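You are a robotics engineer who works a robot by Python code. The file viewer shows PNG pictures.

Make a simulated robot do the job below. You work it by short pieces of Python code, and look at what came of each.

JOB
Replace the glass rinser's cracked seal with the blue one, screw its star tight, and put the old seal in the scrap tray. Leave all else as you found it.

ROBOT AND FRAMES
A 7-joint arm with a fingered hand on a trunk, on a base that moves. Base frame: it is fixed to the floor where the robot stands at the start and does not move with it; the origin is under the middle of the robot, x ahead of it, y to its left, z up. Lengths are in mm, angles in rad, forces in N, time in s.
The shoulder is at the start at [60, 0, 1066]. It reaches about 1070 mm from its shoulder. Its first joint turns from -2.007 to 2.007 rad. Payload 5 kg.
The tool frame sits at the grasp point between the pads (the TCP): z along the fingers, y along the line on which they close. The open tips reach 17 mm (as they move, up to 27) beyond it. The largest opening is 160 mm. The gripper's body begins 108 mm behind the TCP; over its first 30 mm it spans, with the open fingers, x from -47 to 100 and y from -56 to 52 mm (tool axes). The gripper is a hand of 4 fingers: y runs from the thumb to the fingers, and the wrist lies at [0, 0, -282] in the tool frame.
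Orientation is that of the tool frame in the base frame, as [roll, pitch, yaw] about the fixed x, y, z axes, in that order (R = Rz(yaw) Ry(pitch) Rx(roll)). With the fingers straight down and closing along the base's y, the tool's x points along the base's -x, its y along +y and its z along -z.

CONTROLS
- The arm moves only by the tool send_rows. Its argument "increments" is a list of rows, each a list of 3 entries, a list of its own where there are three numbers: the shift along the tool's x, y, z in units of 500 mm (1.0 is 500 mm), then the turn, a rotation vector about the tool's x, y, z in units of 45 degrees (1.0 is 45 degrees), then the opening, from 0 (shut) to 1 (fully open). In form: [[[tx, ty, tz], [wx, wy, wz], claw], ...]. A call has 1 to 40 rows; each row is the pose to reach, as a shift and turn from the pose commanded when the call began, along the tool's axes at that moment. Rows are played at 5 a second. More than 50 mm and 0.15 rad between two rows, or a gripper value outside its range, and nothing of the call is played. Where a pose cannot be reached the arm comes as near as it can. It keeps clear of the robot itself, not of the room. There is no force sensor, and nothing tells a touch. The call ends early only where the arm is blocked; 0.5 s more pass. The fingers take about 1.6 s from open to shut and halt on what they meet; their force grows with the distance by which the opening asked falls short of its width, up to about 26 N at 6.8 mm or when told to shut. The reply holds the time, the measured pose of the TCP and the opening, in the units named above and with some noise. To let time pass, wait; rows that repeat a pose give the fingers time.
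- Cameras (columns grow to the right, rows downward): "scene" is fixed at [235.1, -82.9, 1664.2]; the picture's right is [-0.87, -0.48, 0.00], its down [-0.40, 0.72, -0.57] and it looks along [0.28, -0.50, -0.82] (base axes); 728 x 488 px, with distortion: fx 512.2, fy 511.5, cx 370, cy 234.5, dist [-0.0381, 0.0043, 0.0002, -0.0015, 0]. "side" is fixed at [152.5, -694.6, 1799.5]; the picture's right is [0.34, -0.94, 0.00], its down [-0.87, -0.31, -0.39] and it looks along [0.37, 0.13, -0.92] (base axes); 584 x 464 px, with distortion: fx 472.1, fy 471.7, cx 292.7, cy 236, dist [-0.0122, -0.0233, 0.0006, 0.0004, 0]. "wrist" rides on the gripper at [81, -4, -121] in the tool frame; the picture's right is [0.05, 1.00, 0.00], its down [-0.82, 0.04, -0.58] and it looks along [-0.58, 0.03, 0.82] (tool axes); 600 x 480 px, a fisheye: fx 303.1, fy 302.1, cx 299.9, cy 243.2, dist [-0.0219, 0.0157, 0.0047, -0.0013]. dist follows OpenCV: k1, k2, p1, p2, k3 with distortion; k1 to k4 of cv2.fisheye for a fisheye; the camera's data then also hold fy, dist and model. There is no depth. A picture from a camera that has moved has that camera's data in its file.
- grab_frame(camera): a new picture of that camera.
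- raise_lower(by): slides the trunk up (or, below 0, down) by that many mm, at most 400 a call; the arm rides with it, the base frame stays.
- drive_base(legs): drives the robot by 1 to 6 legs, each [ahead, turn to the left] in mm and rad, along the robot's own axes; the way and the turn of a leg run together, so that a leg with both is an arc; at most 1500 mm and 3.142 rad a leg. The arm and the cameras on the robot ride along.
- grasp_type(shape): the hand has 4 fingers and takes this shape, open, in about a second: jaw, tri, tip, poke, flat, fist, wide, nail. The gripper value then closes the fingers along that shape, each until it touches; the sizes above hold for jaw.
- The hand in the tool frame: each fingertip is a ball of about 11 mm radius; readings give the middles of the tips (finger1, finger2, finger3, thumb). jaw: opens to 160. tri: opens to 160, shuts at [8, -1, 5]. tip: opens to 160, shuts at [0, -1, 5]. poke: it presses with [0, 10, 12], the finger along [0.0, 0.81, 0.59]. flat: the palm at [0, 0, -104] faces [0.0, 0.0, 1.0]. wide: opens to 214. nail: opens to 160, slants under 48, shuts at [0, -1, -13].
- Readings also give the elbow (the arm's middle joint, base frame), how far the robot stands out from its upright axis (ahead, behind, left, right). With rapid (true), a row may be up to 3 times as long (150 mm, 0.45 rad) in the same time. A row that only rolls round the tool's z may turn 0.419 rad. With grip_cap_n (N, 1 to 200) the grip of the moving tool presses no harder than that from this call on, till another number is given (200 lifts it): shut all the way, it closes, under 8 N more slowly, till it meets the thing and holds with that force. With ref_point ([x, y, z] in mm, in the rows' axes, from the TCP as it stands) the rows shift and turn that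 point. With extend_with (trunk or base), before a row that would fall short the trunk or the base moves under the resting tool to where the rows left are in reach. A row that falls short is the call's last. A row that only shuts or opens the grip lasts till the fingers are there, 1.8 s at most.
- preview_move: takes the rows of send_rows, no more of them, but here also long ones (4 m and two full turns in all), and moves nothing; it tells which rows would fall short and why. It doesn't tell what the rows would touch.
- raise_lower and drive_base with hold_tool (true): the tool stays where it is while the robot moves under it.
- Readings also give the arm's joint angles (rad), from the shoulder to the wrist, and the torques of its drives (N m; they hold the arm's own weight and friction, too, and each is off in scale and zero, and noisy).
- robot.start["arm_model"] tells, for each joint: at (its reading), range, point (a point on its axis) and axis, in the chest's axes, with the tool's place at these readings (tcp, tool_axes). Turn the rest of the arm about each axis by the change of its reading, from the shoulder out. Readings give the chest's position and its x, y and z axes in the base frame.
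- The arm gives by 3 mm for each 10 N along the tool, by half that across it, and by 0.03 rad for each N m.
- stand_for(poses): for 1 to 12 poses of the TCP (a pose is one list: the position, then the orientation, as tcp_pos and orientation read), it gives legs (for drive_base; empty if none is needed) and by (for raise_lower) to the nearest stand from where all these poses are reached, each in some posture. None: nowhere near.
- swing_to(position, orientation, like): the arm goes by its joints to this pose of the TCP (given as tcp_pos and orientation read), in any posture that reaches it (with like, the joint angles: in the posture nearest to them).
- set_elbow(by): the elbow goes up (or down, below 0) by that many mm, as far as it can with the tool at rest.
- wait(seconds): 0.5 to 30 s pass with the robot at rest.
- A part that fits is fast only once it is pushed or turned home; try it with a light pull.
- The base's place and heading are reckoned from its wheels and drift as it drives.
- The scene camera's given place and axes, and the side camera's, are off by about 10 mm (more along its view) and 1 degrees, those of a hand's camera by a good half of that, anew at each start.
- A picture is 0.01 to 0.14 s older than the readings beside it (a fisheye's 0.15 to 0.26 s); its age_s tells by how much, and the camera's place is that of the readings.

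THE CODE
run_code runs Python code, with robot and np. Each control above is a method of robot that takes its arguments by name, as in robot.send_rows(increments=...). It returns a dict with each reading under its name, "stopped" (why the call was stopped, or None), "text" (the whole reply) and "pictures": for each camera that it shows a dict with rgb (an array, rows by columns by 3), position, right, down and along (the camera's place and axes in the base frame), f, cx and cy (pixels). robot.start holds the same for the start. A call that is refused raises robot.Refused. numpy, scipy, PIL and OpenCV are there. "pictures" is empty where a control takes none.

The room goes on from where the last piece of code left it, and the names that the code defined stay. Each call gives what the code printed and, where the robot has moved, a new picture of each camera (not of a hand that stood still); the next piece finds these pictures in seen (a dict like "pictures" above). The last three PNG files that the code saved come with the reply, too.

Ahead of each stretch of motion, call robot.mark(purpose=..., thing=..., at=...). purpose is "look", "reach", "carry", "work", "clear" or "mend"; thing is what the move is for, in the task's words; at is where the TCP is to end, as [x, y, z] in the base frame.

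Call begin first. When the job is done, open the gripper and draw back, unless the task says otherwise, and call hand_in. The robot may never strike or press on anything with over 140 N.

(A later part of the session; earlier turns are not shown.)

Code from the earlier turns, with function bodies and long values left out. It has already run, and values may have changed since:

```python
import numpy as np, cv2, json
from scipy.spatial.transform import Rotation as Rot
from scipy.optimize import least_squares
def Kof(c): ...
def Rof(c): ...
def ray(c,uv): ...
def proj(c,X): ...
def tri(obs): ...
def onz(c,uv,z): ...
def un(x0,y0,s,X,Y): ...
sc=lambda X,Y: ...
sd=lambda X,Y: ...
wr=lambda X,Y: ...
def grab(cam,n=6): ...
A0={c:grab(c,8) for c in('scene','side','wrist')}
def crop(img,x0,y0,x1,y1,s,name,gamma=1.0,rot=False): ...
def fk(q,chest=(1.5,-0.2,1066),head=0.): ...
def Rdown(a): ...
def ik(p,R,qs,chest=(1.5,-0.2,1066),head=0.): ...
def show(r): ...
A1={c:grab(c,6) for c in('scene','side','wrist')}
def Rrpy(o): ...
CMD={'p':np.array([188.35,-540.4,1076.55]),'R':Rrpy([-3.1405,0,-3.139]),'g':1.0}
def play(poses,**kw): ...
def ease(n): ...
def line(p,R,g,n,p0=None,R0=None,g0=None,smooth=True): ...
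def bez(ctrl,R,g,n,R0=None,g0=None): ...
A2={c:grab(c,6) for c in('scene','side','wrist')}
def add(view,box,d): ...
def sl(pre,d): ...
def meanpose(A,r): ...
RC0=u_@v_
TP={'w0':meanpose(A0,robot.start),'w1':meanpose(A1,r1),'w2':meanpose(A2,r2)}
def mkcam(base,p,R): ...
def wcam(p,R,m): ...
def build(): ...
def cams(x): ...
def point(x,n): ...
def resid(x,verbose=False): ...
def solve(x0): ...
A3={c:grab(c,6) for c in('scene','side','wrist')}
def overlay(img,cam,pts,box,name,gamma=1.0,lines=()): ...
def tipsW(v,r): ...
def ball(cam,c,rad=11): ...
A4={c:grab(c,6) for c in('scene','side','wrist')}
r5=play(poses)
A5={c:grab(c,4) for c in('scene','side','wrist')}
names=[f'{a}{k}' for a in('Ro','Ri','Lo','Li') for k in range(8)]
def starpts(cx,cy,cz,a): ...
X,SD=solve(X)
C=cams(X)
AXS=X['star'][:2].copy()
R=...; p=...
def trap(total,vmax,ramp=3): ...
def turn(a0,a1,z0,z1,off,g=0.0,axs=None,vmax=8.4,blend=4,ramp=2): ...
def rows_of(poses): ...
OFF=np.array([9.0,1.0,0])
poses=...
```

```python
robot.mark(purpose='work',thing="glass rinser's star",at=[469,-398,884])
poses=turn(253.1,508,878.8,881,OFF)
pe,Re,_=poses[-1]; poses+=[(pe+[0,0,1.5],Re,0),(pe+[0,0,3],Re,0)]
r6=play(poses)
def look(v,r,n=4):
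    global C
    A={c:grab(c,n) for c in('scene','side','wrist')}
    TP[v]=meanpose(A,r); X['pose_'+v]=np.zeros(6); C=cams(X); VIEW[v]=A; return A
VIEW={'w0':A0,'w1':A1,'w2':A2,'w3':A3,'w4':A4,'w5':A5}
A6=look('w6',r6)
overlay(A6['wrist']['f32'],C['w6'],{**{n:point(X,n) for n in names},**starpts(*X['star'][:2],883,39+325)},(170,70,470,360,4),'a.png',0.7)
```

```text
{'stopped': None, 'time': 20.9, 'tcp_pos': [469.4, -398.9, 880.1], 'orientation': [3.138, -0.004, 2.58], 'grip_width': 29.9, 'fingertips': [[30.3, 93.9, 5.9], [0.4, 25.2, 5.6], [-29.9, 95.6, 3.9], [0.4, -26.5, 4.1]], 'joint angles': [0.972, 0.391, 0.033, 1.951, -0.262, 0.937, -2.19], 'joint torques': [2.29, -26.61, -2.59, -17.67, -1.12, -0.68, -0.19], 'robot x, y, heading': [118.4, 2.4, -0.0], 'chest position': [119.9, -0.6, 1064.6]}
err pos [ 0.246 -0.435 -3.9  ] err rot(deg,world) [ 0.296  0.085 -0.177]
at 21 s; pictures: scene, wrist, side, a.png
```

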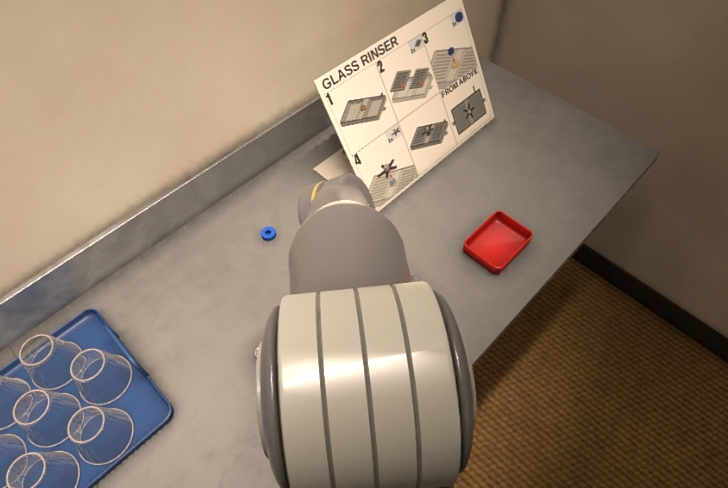

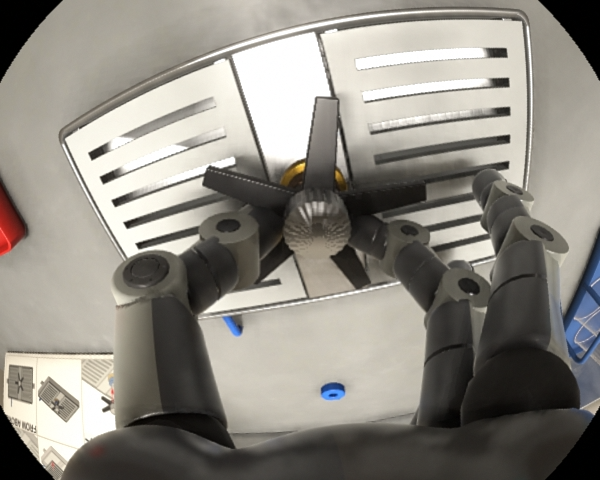

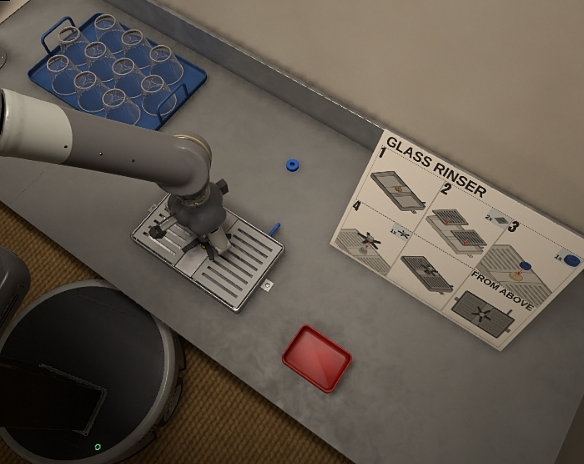

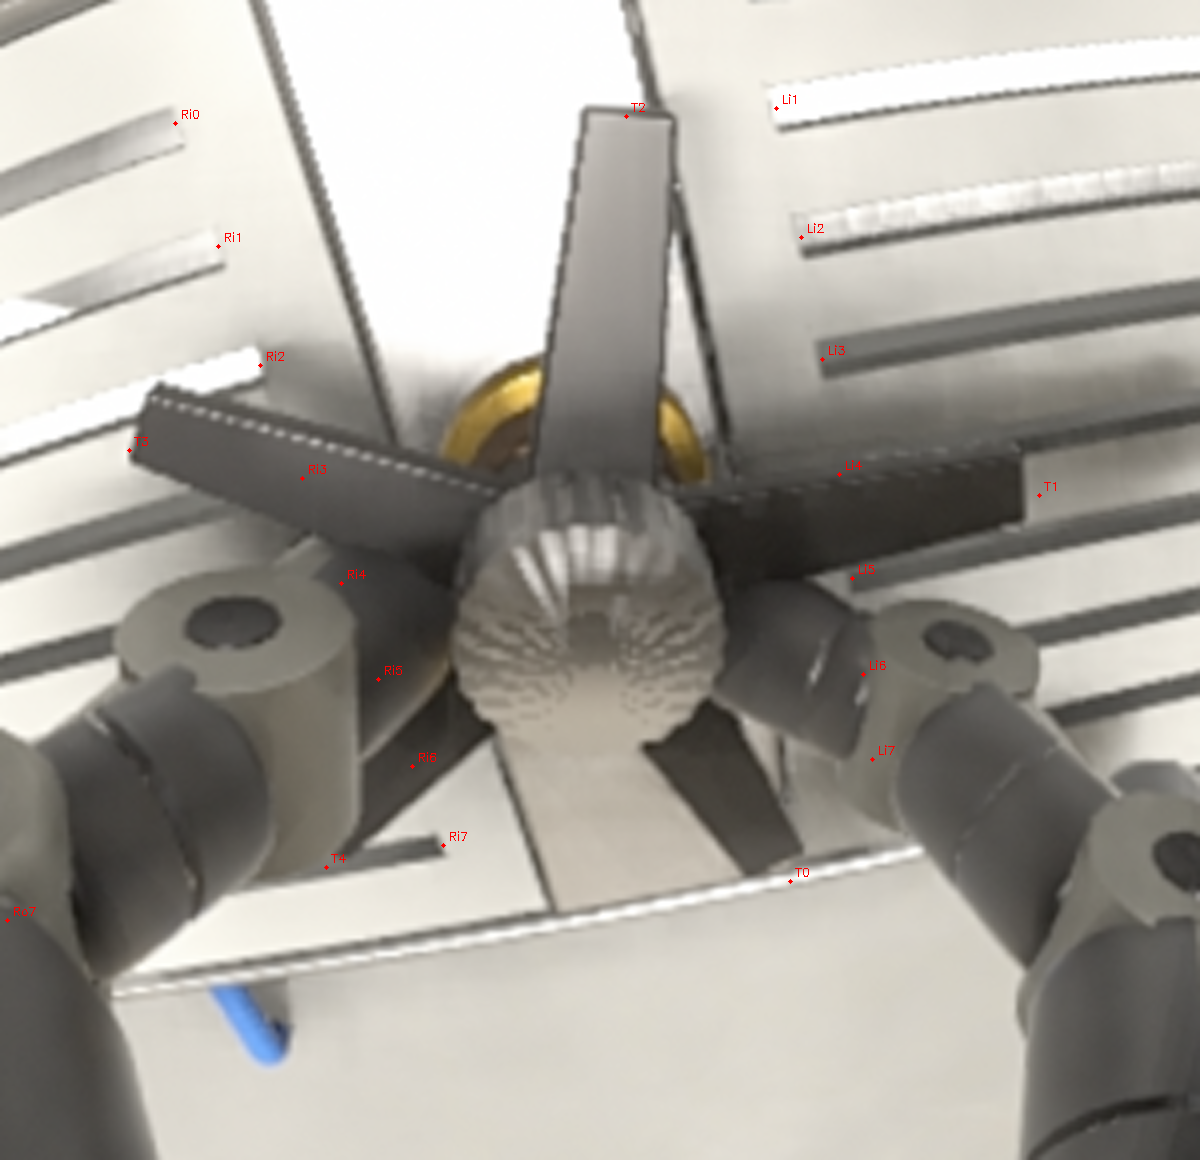

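```python
best=None
for a1 in (548,558,568,578,588,598):
    poses=turn(508,a1,884,883.5,OFF); t=robot.preview_move(increments=rows_of(poses))['text'].split('\n')[0]; print(a1,len(poses),t)
    if t.startswith('every'): best=a1
add('w6',(170,70,4),{**sl('Ri',{0:(179,126),1:(221,248),2:(263,365),7:(442,845)}),**sl('Li',{1:(773,107),2:(799,236),3:(821,359),5:(850,578)})})
X,SD=solve(X); C=cams(X); print(X['star'],X['mount'])
```

```text
548 7 every row is in reach
558 8 every row is in reach
568 10 every row is in reach
578 11 every row is in reach
588 12 every row is in reach
598 13 would fall short: row 13 (row 13: joint 1, 7 at its end (1 is at the shoulder); short by 1.0 mm and 0.087 rad; another posture of the arm reaches the last pose; with extend_with the robot looks for a place from which the rows are in reach)
[ 462.078 -392.929  877.095    0.681   55.324] [-1.713 -4.868 -4.383  0.004  0.007  0.002]
at 21 s; pictures: scene, wrist, side
```

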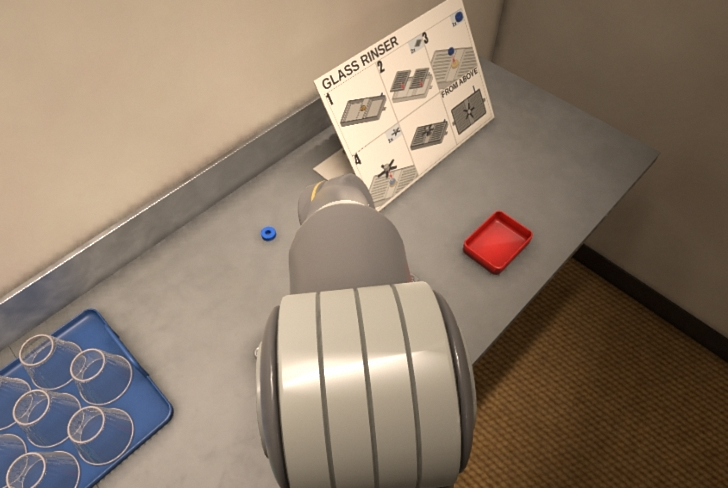

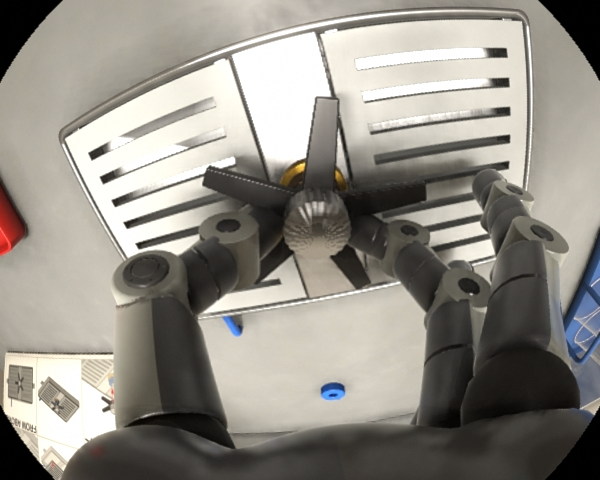

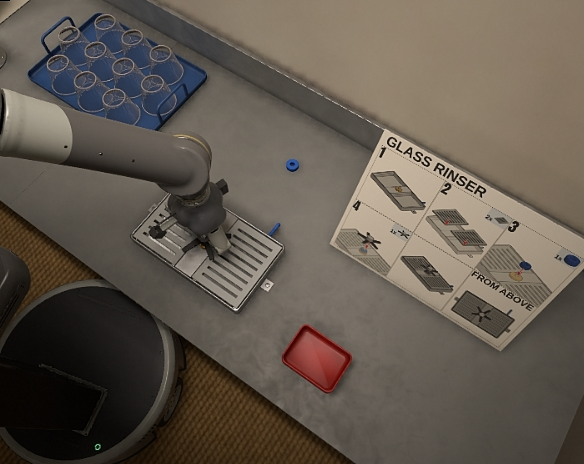

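```python
robot.mark(purpose='work',thing="glass rinser's star",at=[470,-390,884])
r7=play(turn(508,568,884,884,OFF))
A7=look('w7',r7)
overlay(A7['wrist']['f32'],C['w7'],{**{n:point(X,n) for n in names}},(170,70,470,360,4),'a.png',0.7)
```

```text
{'stopped': None, 'time': 23.4, 'tcp_pos': [470.1, -390.9, 880.8], 'orientation': [3.135, 0.002, -2.657], 'grip_width': 29.7, 'fingertips': [[30.3, 93.9, 5.9], [0.4, 25.2, 5.6], [-29.9, 95.6, 3.9], [0.4, -26.5, 4.1]], 'joint angles': [1.363, 0.424, 0.511, 1.97, -0.529, 0.958, -3.009], 'joint torques': [0.82, -24.39, 2.81, -16.61, -0.65, -0.26, -0.15], 'robot x, y, heading': [118.4, 2.4, -0.0], 'chest position': [119.5, -0.8, 1065.2]}
err pos [-0.367 -1.395 -3.2  ] err rot(deg,world) [ 0.387  0.075 -0.235]
at 23 s; pictures: scene, wrist, side, a.png
```

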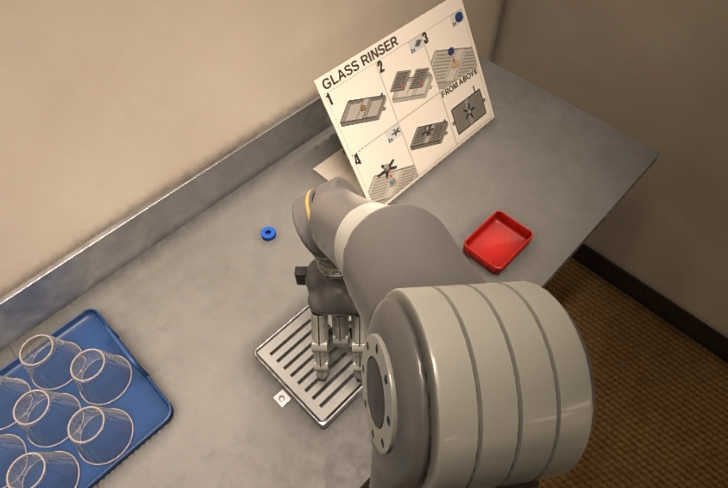

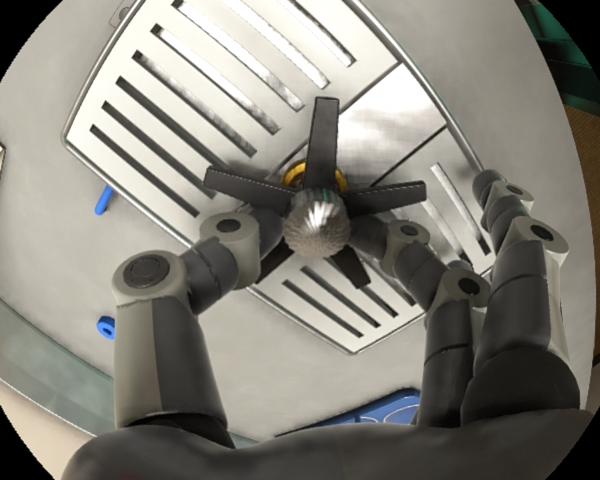

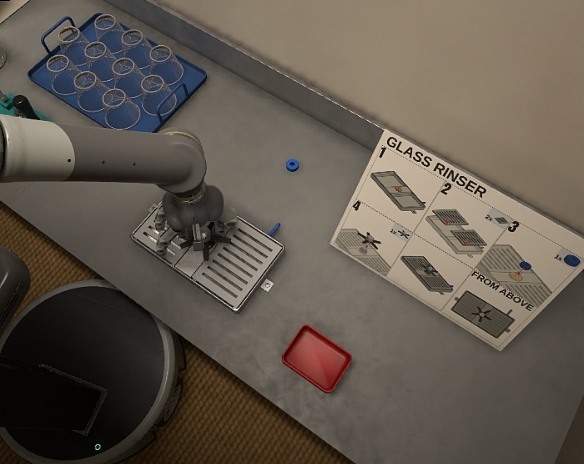

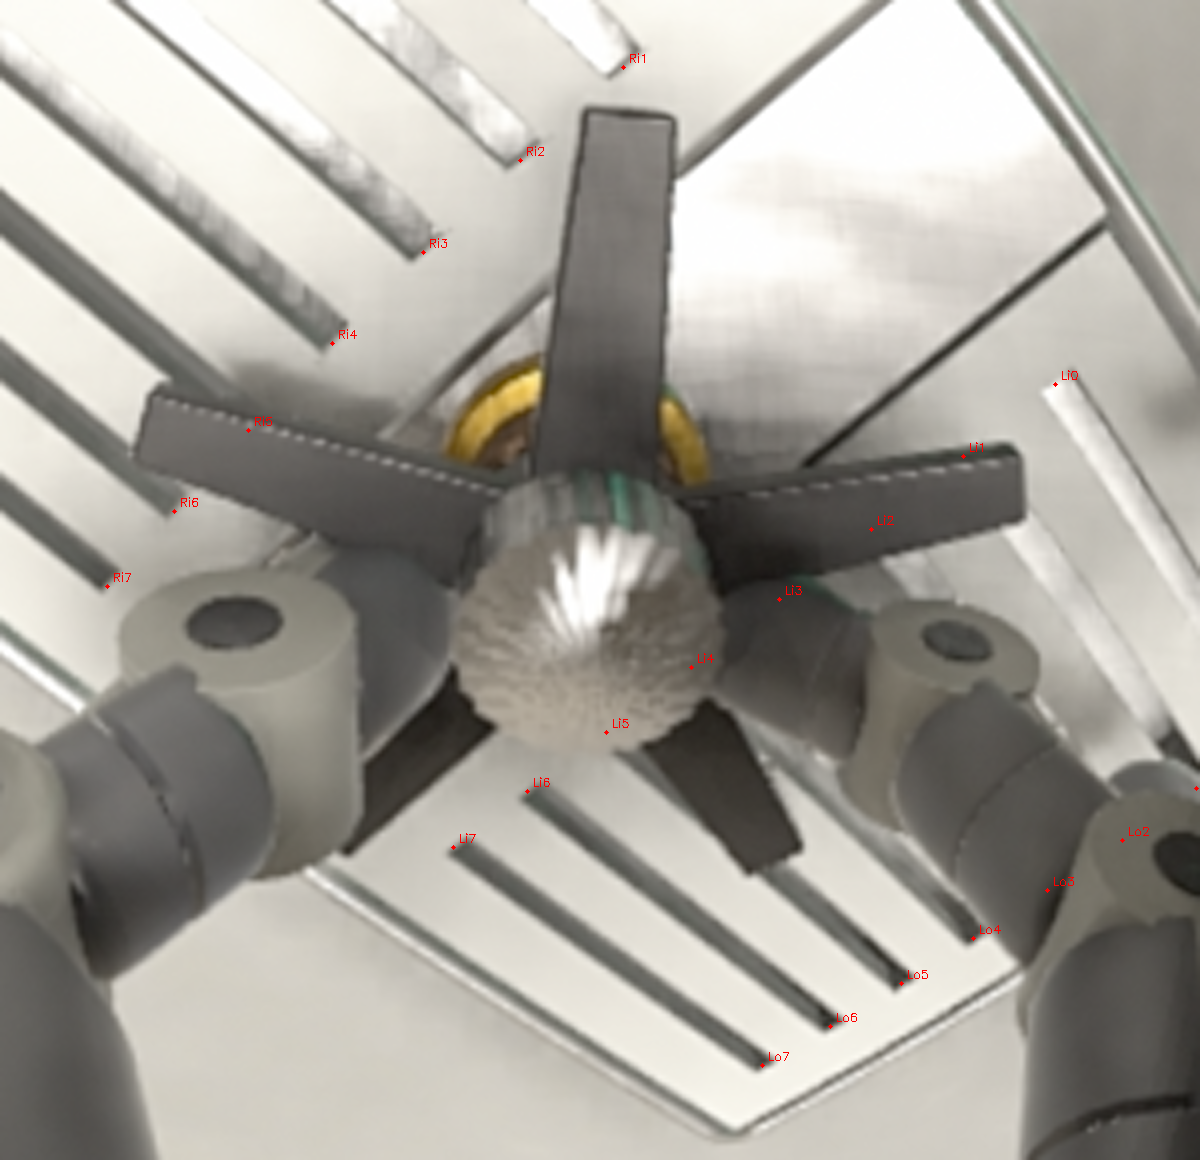

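```python
add('w7',(170,70,4),{**sl('Ri',{1:(624,64),2:(521,157),3:(425,248),4:(334,339),7:(109,581)}),**sl('Li',{0:(1057,381),6:(529,790),7:(455,846)}),**sl('Lo',{4:(975,935),5:(903,982),6:(833,1024),7:(764,1063)})})
X,SD=solve(X); C=cams(X); print(X['star'],X['mount'])
for v in('w4','w5','w6','w7'):
    p,R=C[v]['tp']; print(v,p,R.T@(X['star'][:3]-p))
def rollrows(p,a0,a1,g,vmax=23.5,ramp=2):
    return [(p,Rdown(a0+(a1-a0)*t),g) for t in trap(a1-a0,vmax,ramp)]
p=CMD['p'].copy(); p[2]=880.8; gw=148/160
poses=[(p,Rdown(568),0.0),(p,Rdown(568),gw)]+rollrows(p,568,207,gw)+[(p,Rdown(207),0.0)]
print(len(poses),robot.preview_move(increments=rows_of(poses))['text'])
```

```text
[ 462.002 -392.962  877.042    0.681   55.318] [-1.759 -4.908 -4.373  0.004  0.008  0.002]
w4 [ 471.379 -393.005  876.836] [ 9.36   0.564 -0.207]
w5 [ 466.098 -384.942  877.643] [8.876 1.516 0.613]
w6 [ 468.641 -399.332  879.831] [8.996 1.853 2.839]
w7 [ 469.997 -390.412  880.346] [8.266 1.45  3.301]
21 every row is in reach
fingertips at the last pose, as now bent (base frame): [[401.0, -320.0, 876.0], [459.0, -368.0, 875.0], [454.0, -292.0, 877.0], [482.0, -413.0, 877.0]]
at 23 s; pictures: scene, wrist, side
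```

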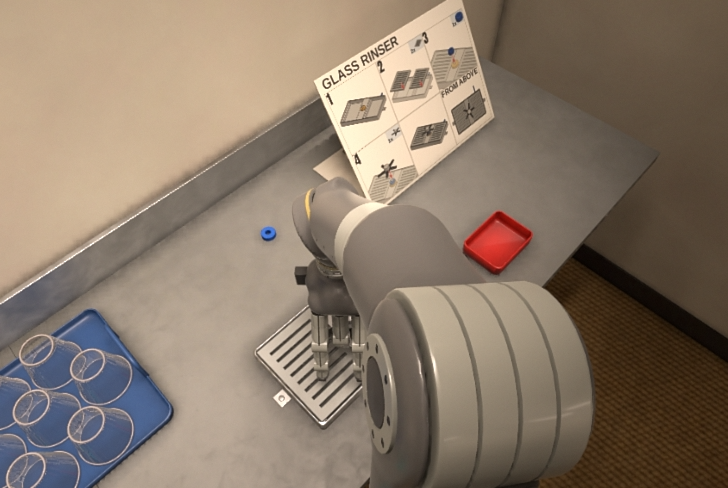

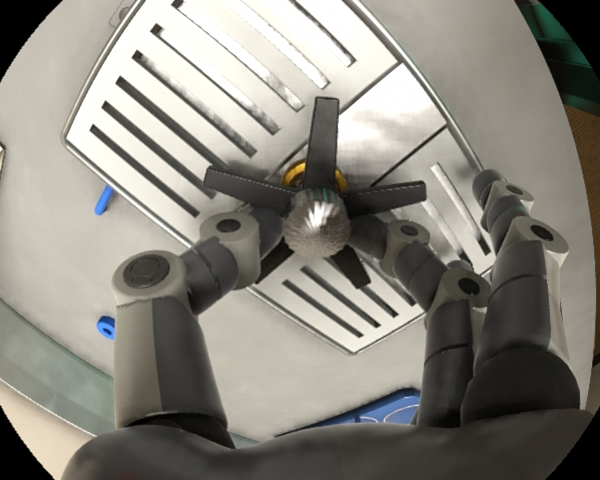

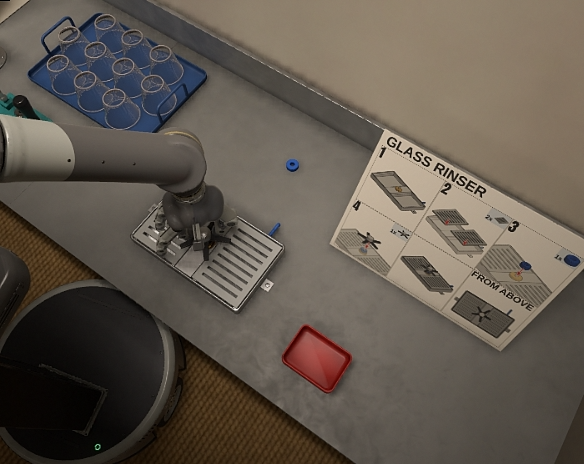

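```python
robot.mark(purpose='reach',thing="glass rinser's star",at=[float(v) for v in p.round()])
r8=play(poses[:-1])
A8=look('w8',r8)
overlay(A8['wrist']['f32'],C['w8'],{**{n:point(X,n) for n in names},**starpts(*X['star'][:2],880.4,39+384)},(170,70,470,360,4),'a.png',0.7)
```

```text
{'stopped': None, 'time': 29.9, 'tcp_pos': [470.1, -391.3, 880.6], 'orientation': [3.141, -0.002, -2.671], 'grip_width': 147.8, 'fingertips': [[29.7, 123.9, -14.0], [-0.5, 83.8, 7.2], [-30.3, 124.0, -14.3], [0.5, -87.2, 4.2]], 'joint angles': [0.236, 0.515, -0.84, 1.974, 0.227, 1.014, 2.627], 'joint torques': [0.98, -16.56, -6.52, -10.42, -0.48, 0.13, -0.15], 'robot x, y, heading': [118.4, 2.4, -0.0], 'chest position': [119.1, -0.8, 1065.9]}
err pos [-0.367 -1.795 -0.2  ] err rot(deg,world) [-0.022  0.118 -0.037]
at 30 s; pictures: scene, wrist, side, a.png
```

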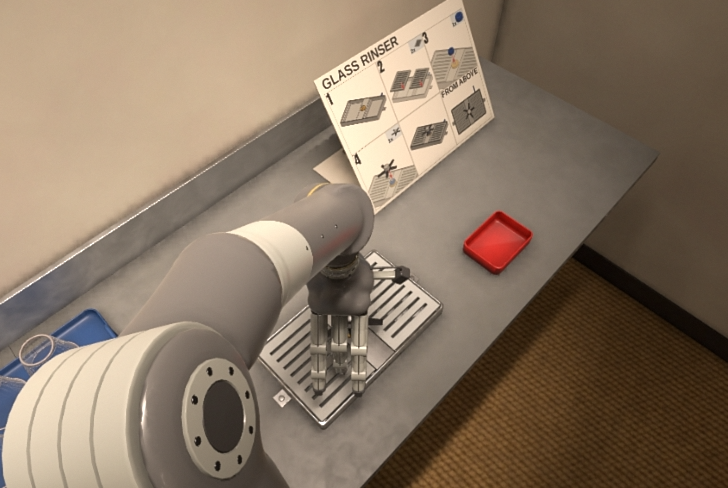

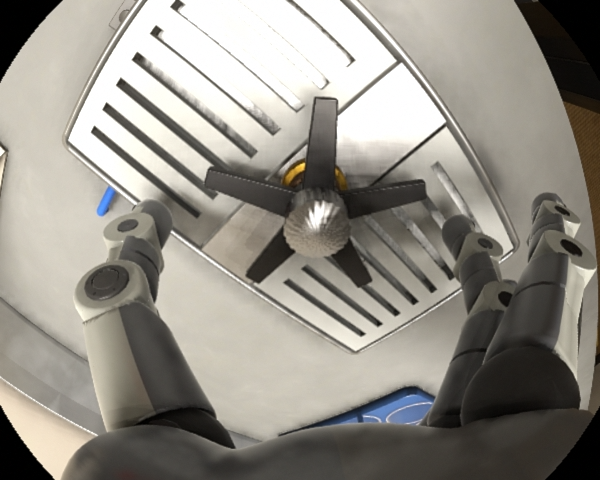

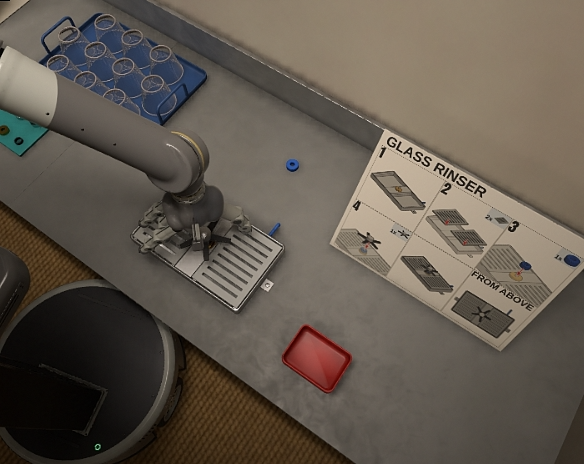

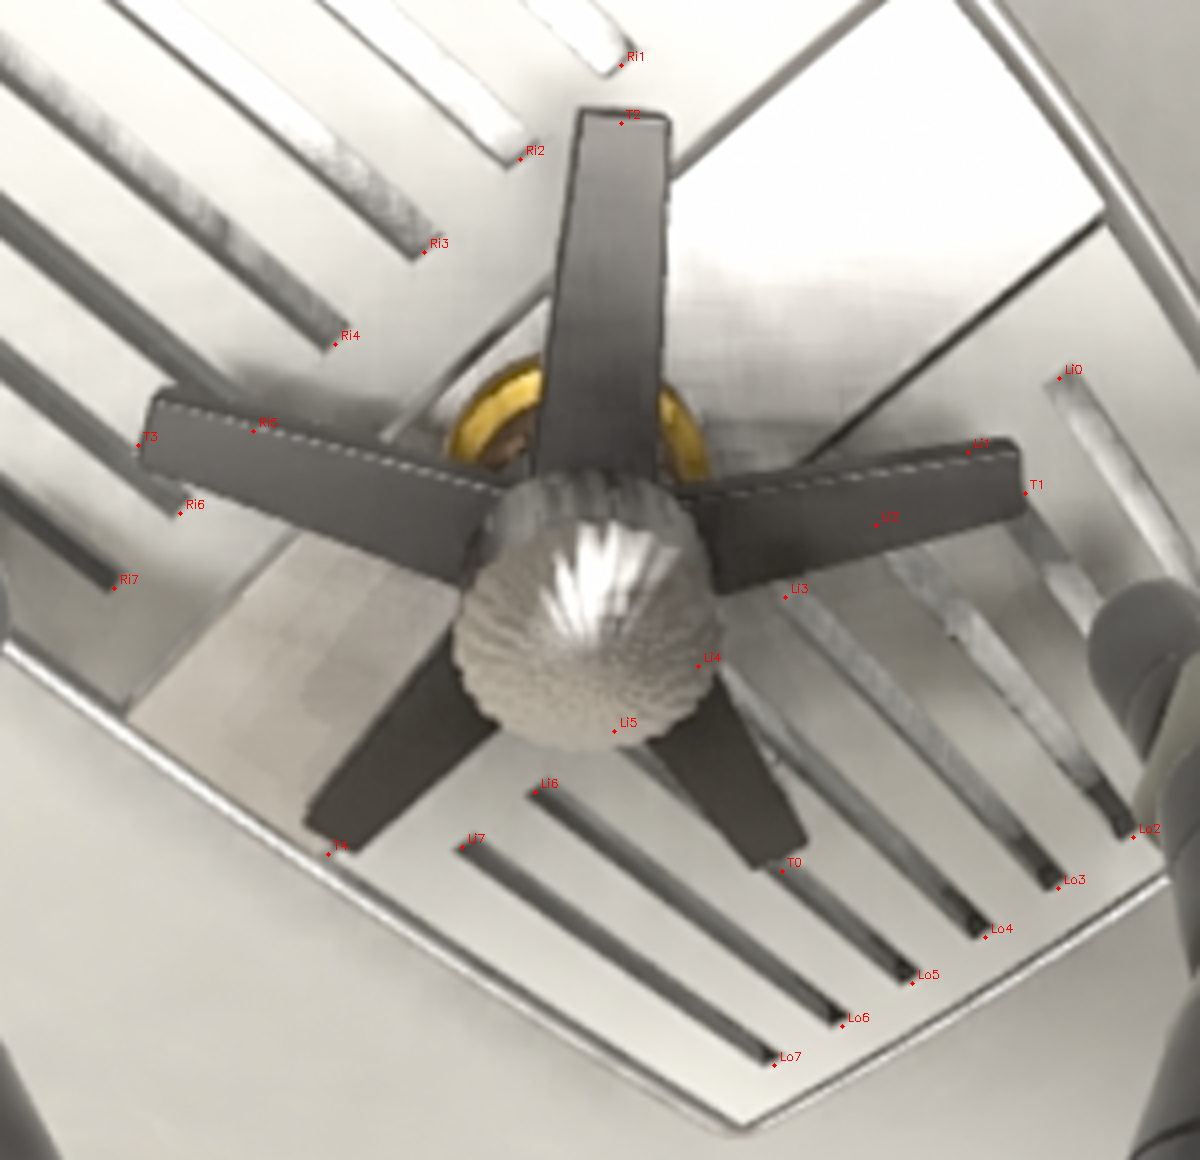

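```python
add('w8',(170,70,4),{**sl('Ri',{1:(621,62),2:(521,156),3:(427,248),4:(337,339),7:(115,583)}),**sl('Li',{0:(1060,377),6:(535,789),7:(461,845)}),**sl('Lo',{2:(1126,832),3:(1054,882),4:(981,931),5:(909,978),6:(839,1020),7:(772,1060)})})
X,SD=solve(X); C=cams(X); print(X['star'],X['mount'])
def fitstar(cam,tips,x0,tilt=False):
    def pts(v):
        Rt=Rot.from_rotvec([v[4],v[5],0]).as_matrix() if tilt else np.eye(3)
        return [v[:3]+Rt@np.array([55.32*np.cos(np.radians(v[3]+72*k)),55.32*np.sin(np.radians(v[3]+72*k)),0]) for k in tips]
    s=least_squares(lambda v:(proj(cam,pts(v))-np.array(list(tips.values()))).ravel(),np.r_[x0,0,0] if tilt else np.array(x0,float))
    return s.x,np.sqrt((s.fun**2).mean())
t8={k:un(170,70,4,*v) for k,v in {2:(624,116),3:(147,433),4:(329,839),0:(782,859),1:(1023,481)}.items()}
print(fitstar(C['w8'],t8,[462,-393,880,63]),fitstar(C['w8'],t8,[462,-393,880,63],True))
cm={'w2':(457.5,-388.6,965),'w3':(471.8,-391,908),'w8':CMD['p']}
for v in cm: print(v,C[v]['tp'][0]-cm[v])
```

```text
[ 461.999 -392.982  876.875    0.68    55.35 ] [-1.7   -5.09  -4.375  0.003  0.007  0.002]
(array([ 461.486, -393.028,  879.057,   62.962]), np.float64(0.31771071568428216)) (array([ 461.531, -393.052,  878.978,   63.033,    0.007,    0.001]), np.float64(0.26764235107350803))
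w2 [-0.464  0.09  -0.111]
w3 [-0.457 -0.802 -1.299]
w8 [-0.34  -1.192  0.274]
at 30 s; pictures: none, as the robot has not moved
```

```python
CMD['p']=CMD['p']+[-0.4,-0.7,-0.4]
AXS=np.array([461.8,-393.0]); OFF=np.array([8.9,1.0,0])
robot.mark(purpose='work',thing="glass rinser's star",at=[453,-394,884])
poses=[(CMD['p'],Rdown(207),0.0)]+turn(207,372,CMD['p'][2],884,OFF)
r9=play(poses)
A9=look('w9',r9)
overlay(A9['wrist']['f32'],C['w9'],{**{n:point(X,n) for n in names}},(170,70,470,360,4),'a.png',0.7)
```

```text
{'stopped': None, 'time': 39.3, 'tcp_pos': [453.4, -392.9, 881.6], 'orientation': [3.139, -0.001, 0.211], 'grip_width': 30.1, 'fingertips': [[30.3, 95.2, 4.3], [0.5, 25.2, 6.8], [-30.4, 95.2, 3.7], [0.3, -24.9, 4.0]], 'joint angles': [0.777, 0.367, -0.215, 2.002, -0.131, 0.911, 0.065], 'joint torques': [2.33, -23.41, -4.19, -14.82, -1.03, -0.32, -0.14], 'robot x, y, heading': [118.4, 2.4, -0.0], 'chest position': [119.6, -1.1, 1066.4]}
err pos [ 0.513  0.972 -2.4  ] err rot(deg,world) [-0.133 -0.087  0.089]
at 39 s; pictures: scene, wrist, side, a.png
```

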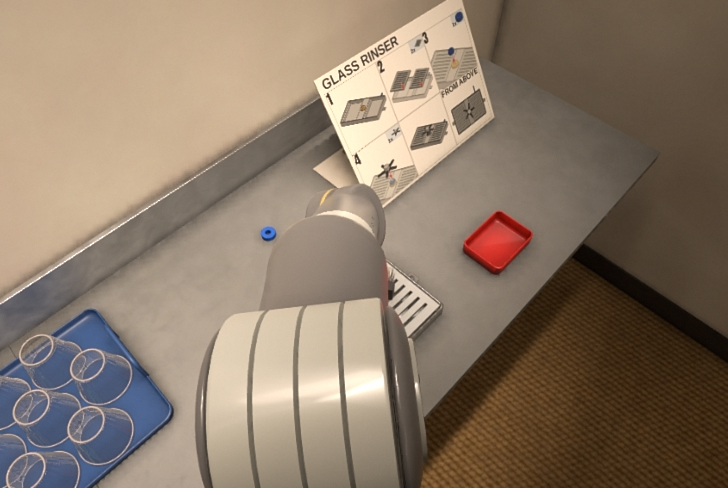

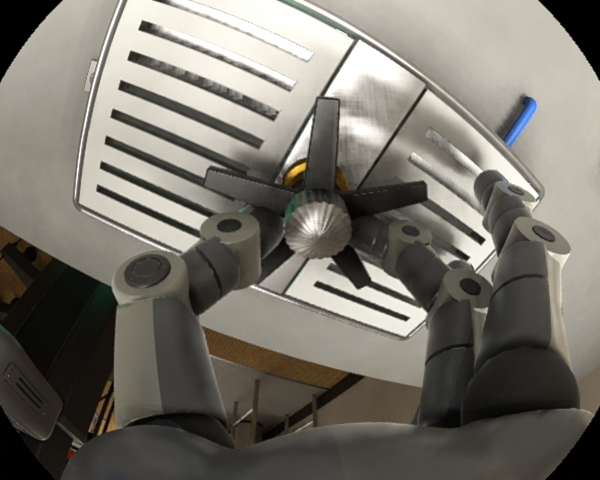

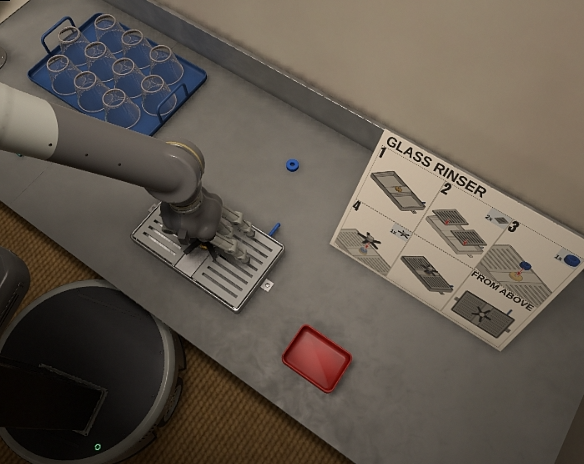

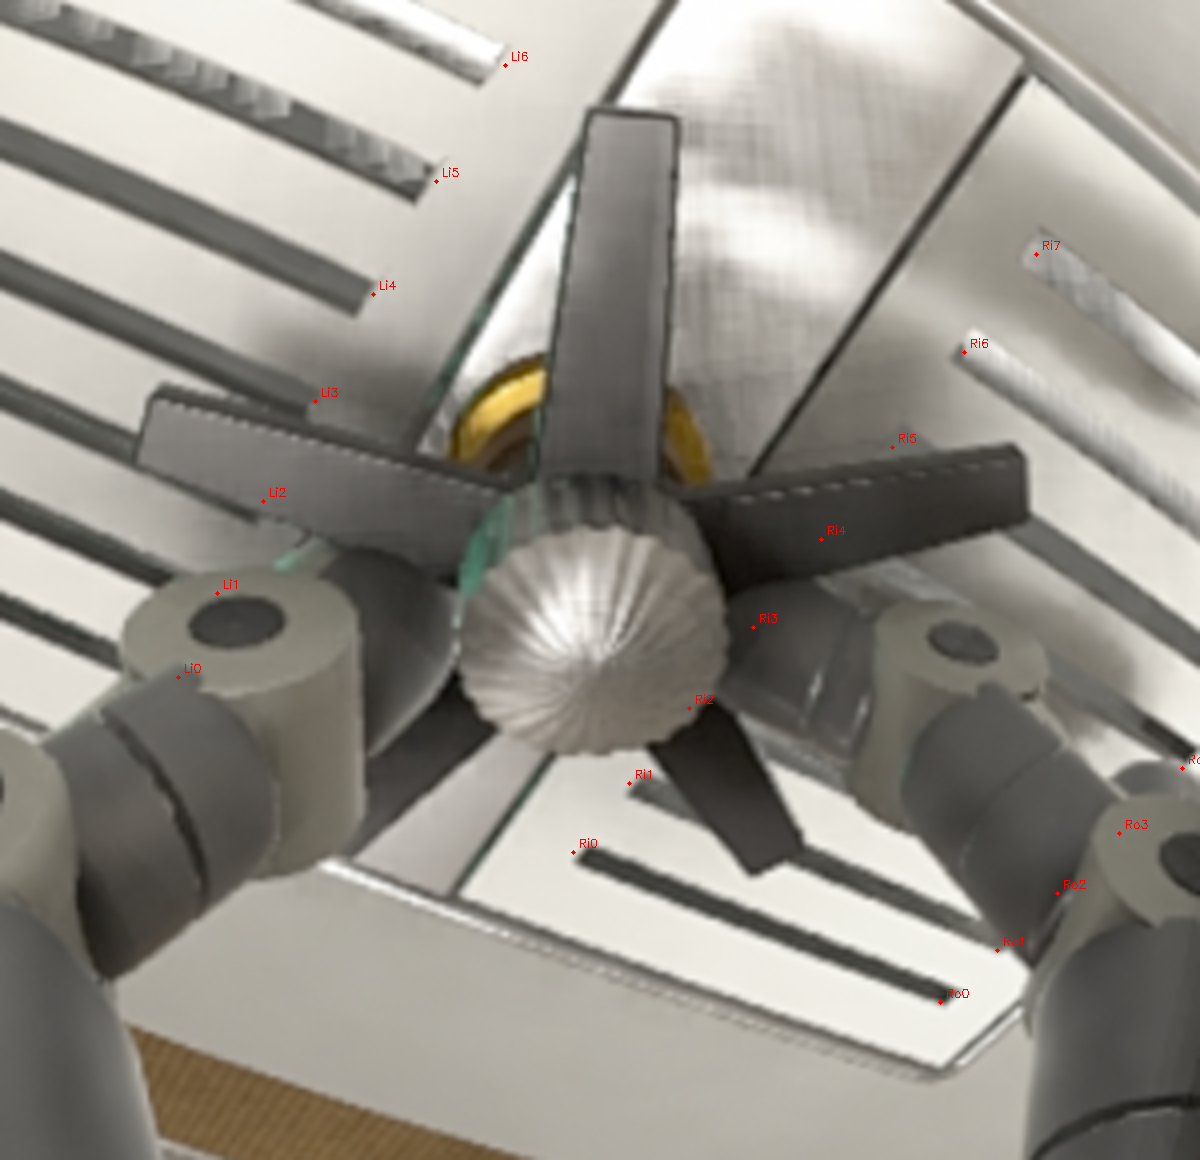

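```python
add('w9',(170,70,4),{**sl('Li',{6:(494,66),5:(428,182),4:(367,297)}),**sl('Ri',{7:(1031,245),6:(962,346),0:(579,855)}),'Ro0':(950,996)})
X,SD=solve(X); C=cams(X); print(X['star'],X['mount'],C['w9']['tp'][0],X['pose_w9'])
t9={k:un(170,70,4,*v) for k,v in {2:(634,117),3:(144,431),0:(779,864),1:(1026,487)}.items()}
print(fitstar(C['w9'],t9,[462,-393,880,63+165]),fitstar(C['w9'],t9,[462,-393,880,63+165],True))
```

```text
[ 462.012 -392.932  876.893    0.681   55.341] [-1.73  -5.03  -4.318  0.003  0.007  0.002] [ 452.468 -392.904  880.688] [-0.024 -0.047 -0.312 -0.001 -0.    -0.016]
(array([ 461.552, -393.174,  879.735,  226.281]), np.float64(0.2127927662063373)) (array([ 461.561, -393.216,  879.792,  226.207,    0.006,    0.006]), np.float64(0.15550946799965096))
at 39 s; pictures: none, as the robot has not moved
```

```python
for k in X:
    if k.startswith('pose'): print(k,X[k],SD[k])
resid(X,True)
c=A9['wrist']; Rm=Rrpy(r9['orientation']); print(np.degrees(Rot.from_matrix((Rof(c).T@RC0)@Rm.T).as_rotvec()))
overlay(A9['wrist']['f32'],C['w9'],{**{n:point(X,n) for n in names+['hose']}},(0,0,600,400,2),'a.png',0.8)
d=np.abs(A9['side']['f32']-A0['side']['f32']); crop(np.hstack([A0['side']['f32'][170:320,120:300],A9['side']['f32'][170:320,120:300],d[170:320,120:300]*3]),0,0,540,150,3,'b.png')
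```

```text
pose_w0 [ 0.021 -0.025 -0.131  0.002 -0.001 -0.   ] [0.583 0.582 0.534 0.002 0.001 0.002]
pose_w1 [ 0.013 -0.277 -0.648 -0.001  0.    -0.001] [0.53  0.549 0.569 0.001 0.001 0.001]
pose_w2 [ 0.474 -0.1    0.595  0.     0.     0.001] [0.299 0.286 0.307 0.001 0.002 0.001]
pose_w3 [-1.119  0.5   -0.569 -0.002  0.     0.003] [0.274 0.262 0.272 0.001 0.002 0.001]
pose_w4 [-0.016  0.269 -0.451  0.    -0.     0.002] [0.27  0.258 0.31  0.002 0.002 0.001]
pose_w5 [ 0.15  -0.507  0.066 -0.001 -0.    -0.006] [0.324 0.323 0.291 0.002 0.002 0.001]
pose_w6 [-0.278  0.134  0.646  0.001  0.002 -0.   ] [0.313 0.307 0.341 0.002 0.002 0.001]
pose_w7 [ 0.378 -0.003  0.056 -0.001  0.    -0.   ] [0.271 0.26  0.303 0.002 0.002 0.001]
pose_w8 [ 0.196  0.008  0.825  0.004 -0.     0.003] [0.272 0.261 0.335 0.002 0.002 0.001]
pose_w9 [-0.024 -0.047 -0.312 -0.001 -0.    -0.016] [0.479 0.472 0.349 0.002 0.002 0.002]
w2 rms 0.26 {}
scene rms 0.17 {}
side rms 0.23 {}
w0 rms 0.19 {}
w1 rms 0.21 {}
w3 rms 0.24 {'T1': [-0.9, 0.1]}
w4 rms 0.24 {}
w5 rms 0.15 {}
w6 rms 0.3 {}
w7 rms 0.18 {}
w8 rms 0.31 {}
w9 rms 0.29 {}
sil w2 0 [ 1.4 -0.4 -1.4 -1.9 -1.8 -1.5]
sil w2 1 [ 0.5 -0.3 -0.5 -0.4 -0.1  0.2]
sil w1 0 [1.1 0.9 1.1 1.1 1.4]
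sil w1 1 [-0.1 -0.6 -0.6 -0.4  0.1]
[ 0.041 -0.031 -0.005]
at 39 s; pictures: a.png, b.png
```

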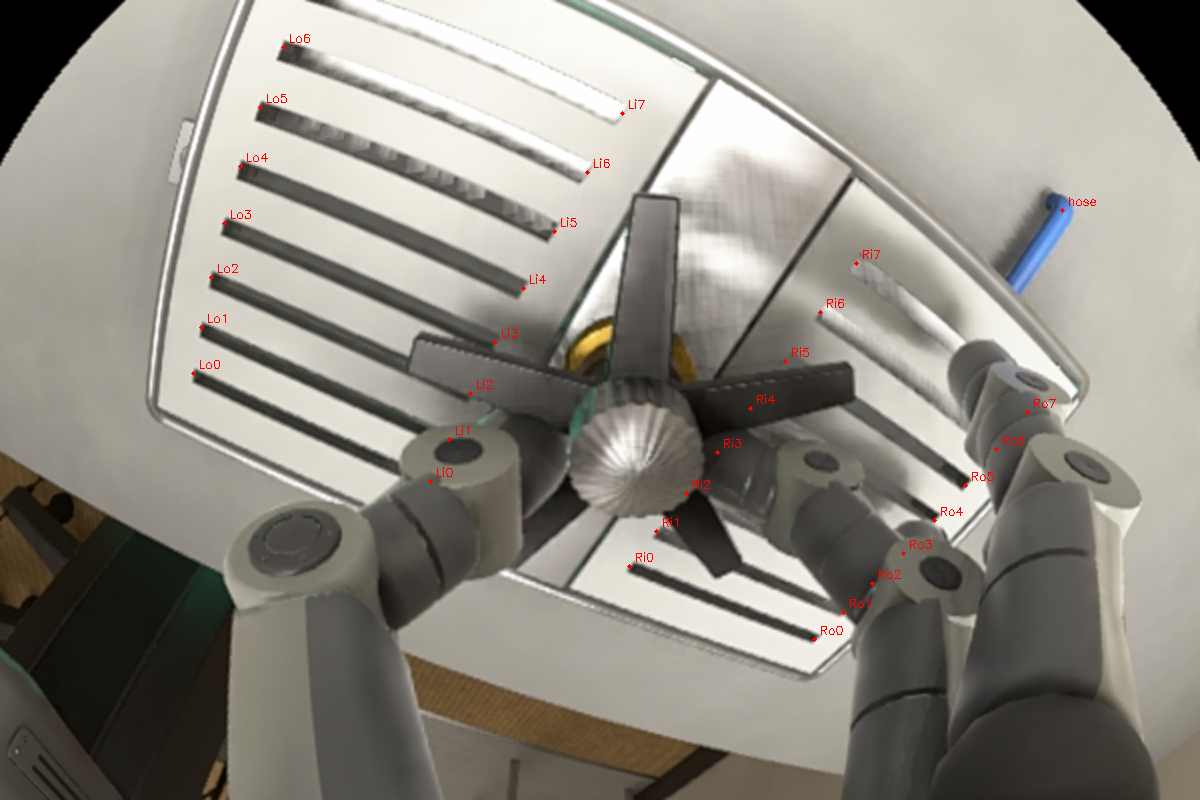

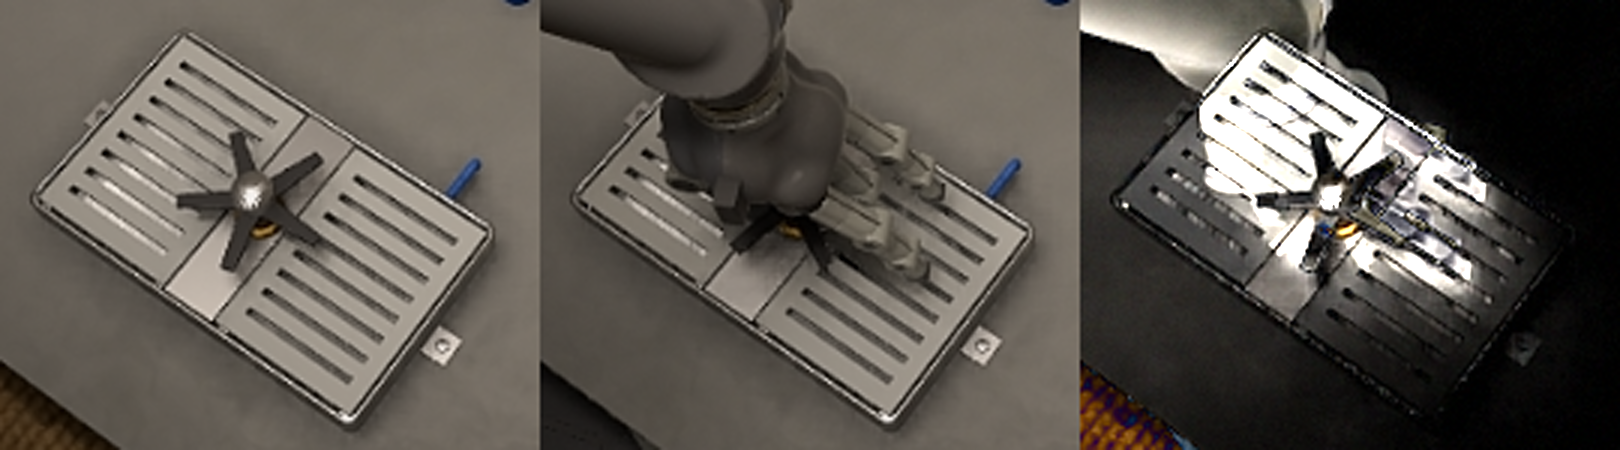

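```python
robot.mark(purpose='work',thing="glass rinser's star",at=[470,-391,885])
poses=turn(372,558,884,885,OFF)
print(robot.preview_move(increments=rows_of(poses))['text'].split('\n')[0])
r10=play(poses)
A10=look('w10',r10)
overlay(A10['wrist']['f32'],C['w10'],{**{n:point(X,n) for n in names}},(170,70,470,360,4),'a.png',0.7)
```

```text
every row is in reach
{'stopped': None, 'time': 44.5, 'tcp_pos': [470.5, -391.9, 881.3], 'orientation': [3.136, -0.005, -2.826], 'grip_width': 30.0, 'fingertips': [[30.3, 95.2, 4.3], [0.5, 25.2, 6.8], [-30.4, 95.2, 3.7], [0.5, -24.9, 4.2]], 'joint angles': [1.311, 0.415, 0.452, 1.962, -0.503, 0.96, -2.861], 'joint torques': [0.0, -21.33, 2.7, -13.9, -0.09, 0.36, -0.09], 'robot x, y, heading': [118.4, 2.4, -0.0], 'chest position': [119.2, -1.2, 1066.1]}
err pos [-0.073 -0.699 -3.7  ] err rot(deg,world) [0.216 0.372 0.081]
at 44 s; pictures: scene, wrist, side, a.png
```

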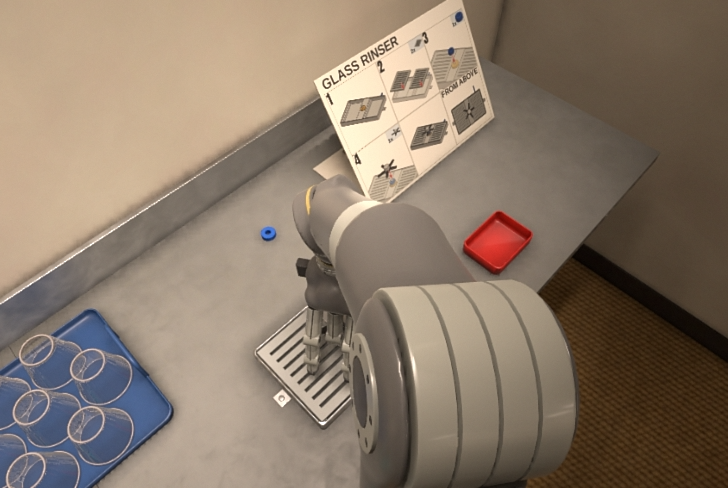

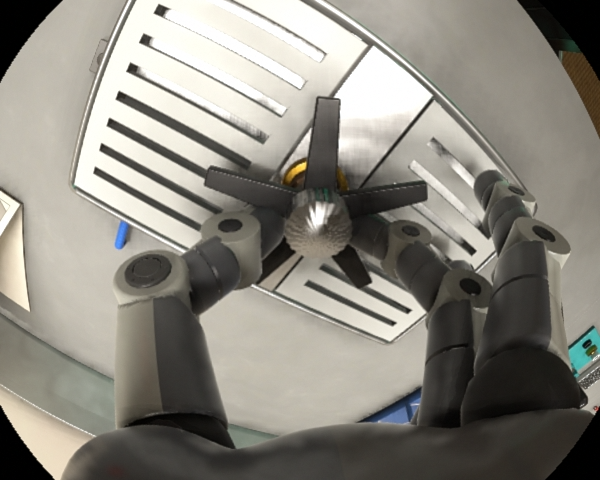

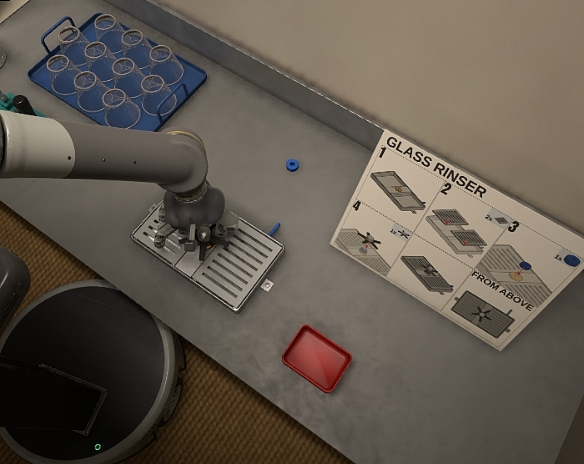

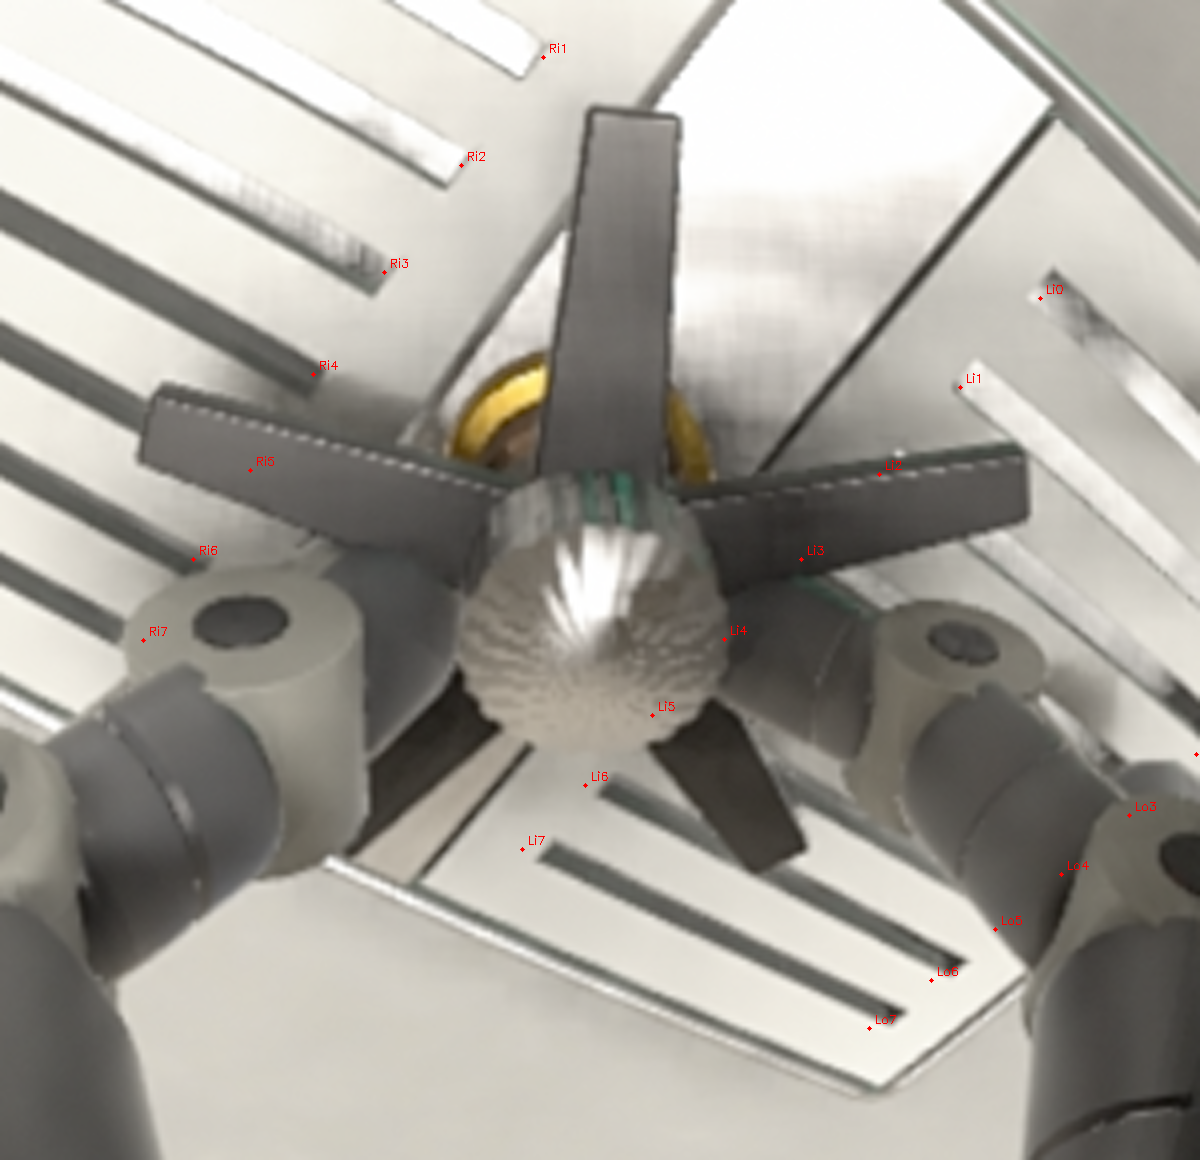

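```python
g=grab('wrist',2); print(np.abs(g['f32']-A10['wrist']['f32']).mean(), g['age_s'], g['position'],A10['wrist']['position'])
r10=robot.wait(seconds=0.5); show(r10)
A10=look('w10',r10)
overlay(A10['wrist']['f32'],C['w10'],{**{n:point(X,n) for n in names}},(170,70,470,360,4),'a.png',0.7)
```

```text
5.2967615 0.196 [ 395.5 -420.2 1003.5] [ 395.5 -420.2 1003.5]
{'stopped': None, 'time': 45.0, 'tcp_pos': [470.5, -391.9, 881.3], 'orientation': [3.136, -0.006, -2.825], 'grip_width': 30.0, 'fingertips': [[30.3, 95.2, 4.3], [0.5, 25.2, 6.8], [-30.4, 95.2, 3.7], [0.5, -24.9, 4.2]], 'joint angles': [1.311, 0.415, 0.452, 1.962, -0.503, 0.96, -2.861], 'joint torques': [-0.37, -21.79, 2.63, -13.63, 0.05, 0.33, -0.09], 'robot x, y, heading': [118.4, 2.4, -0.0], 'chest position': [119.2, -1.2, 1066.1]}
at 45 s; pictures: scene, wrist, side, a.png
```

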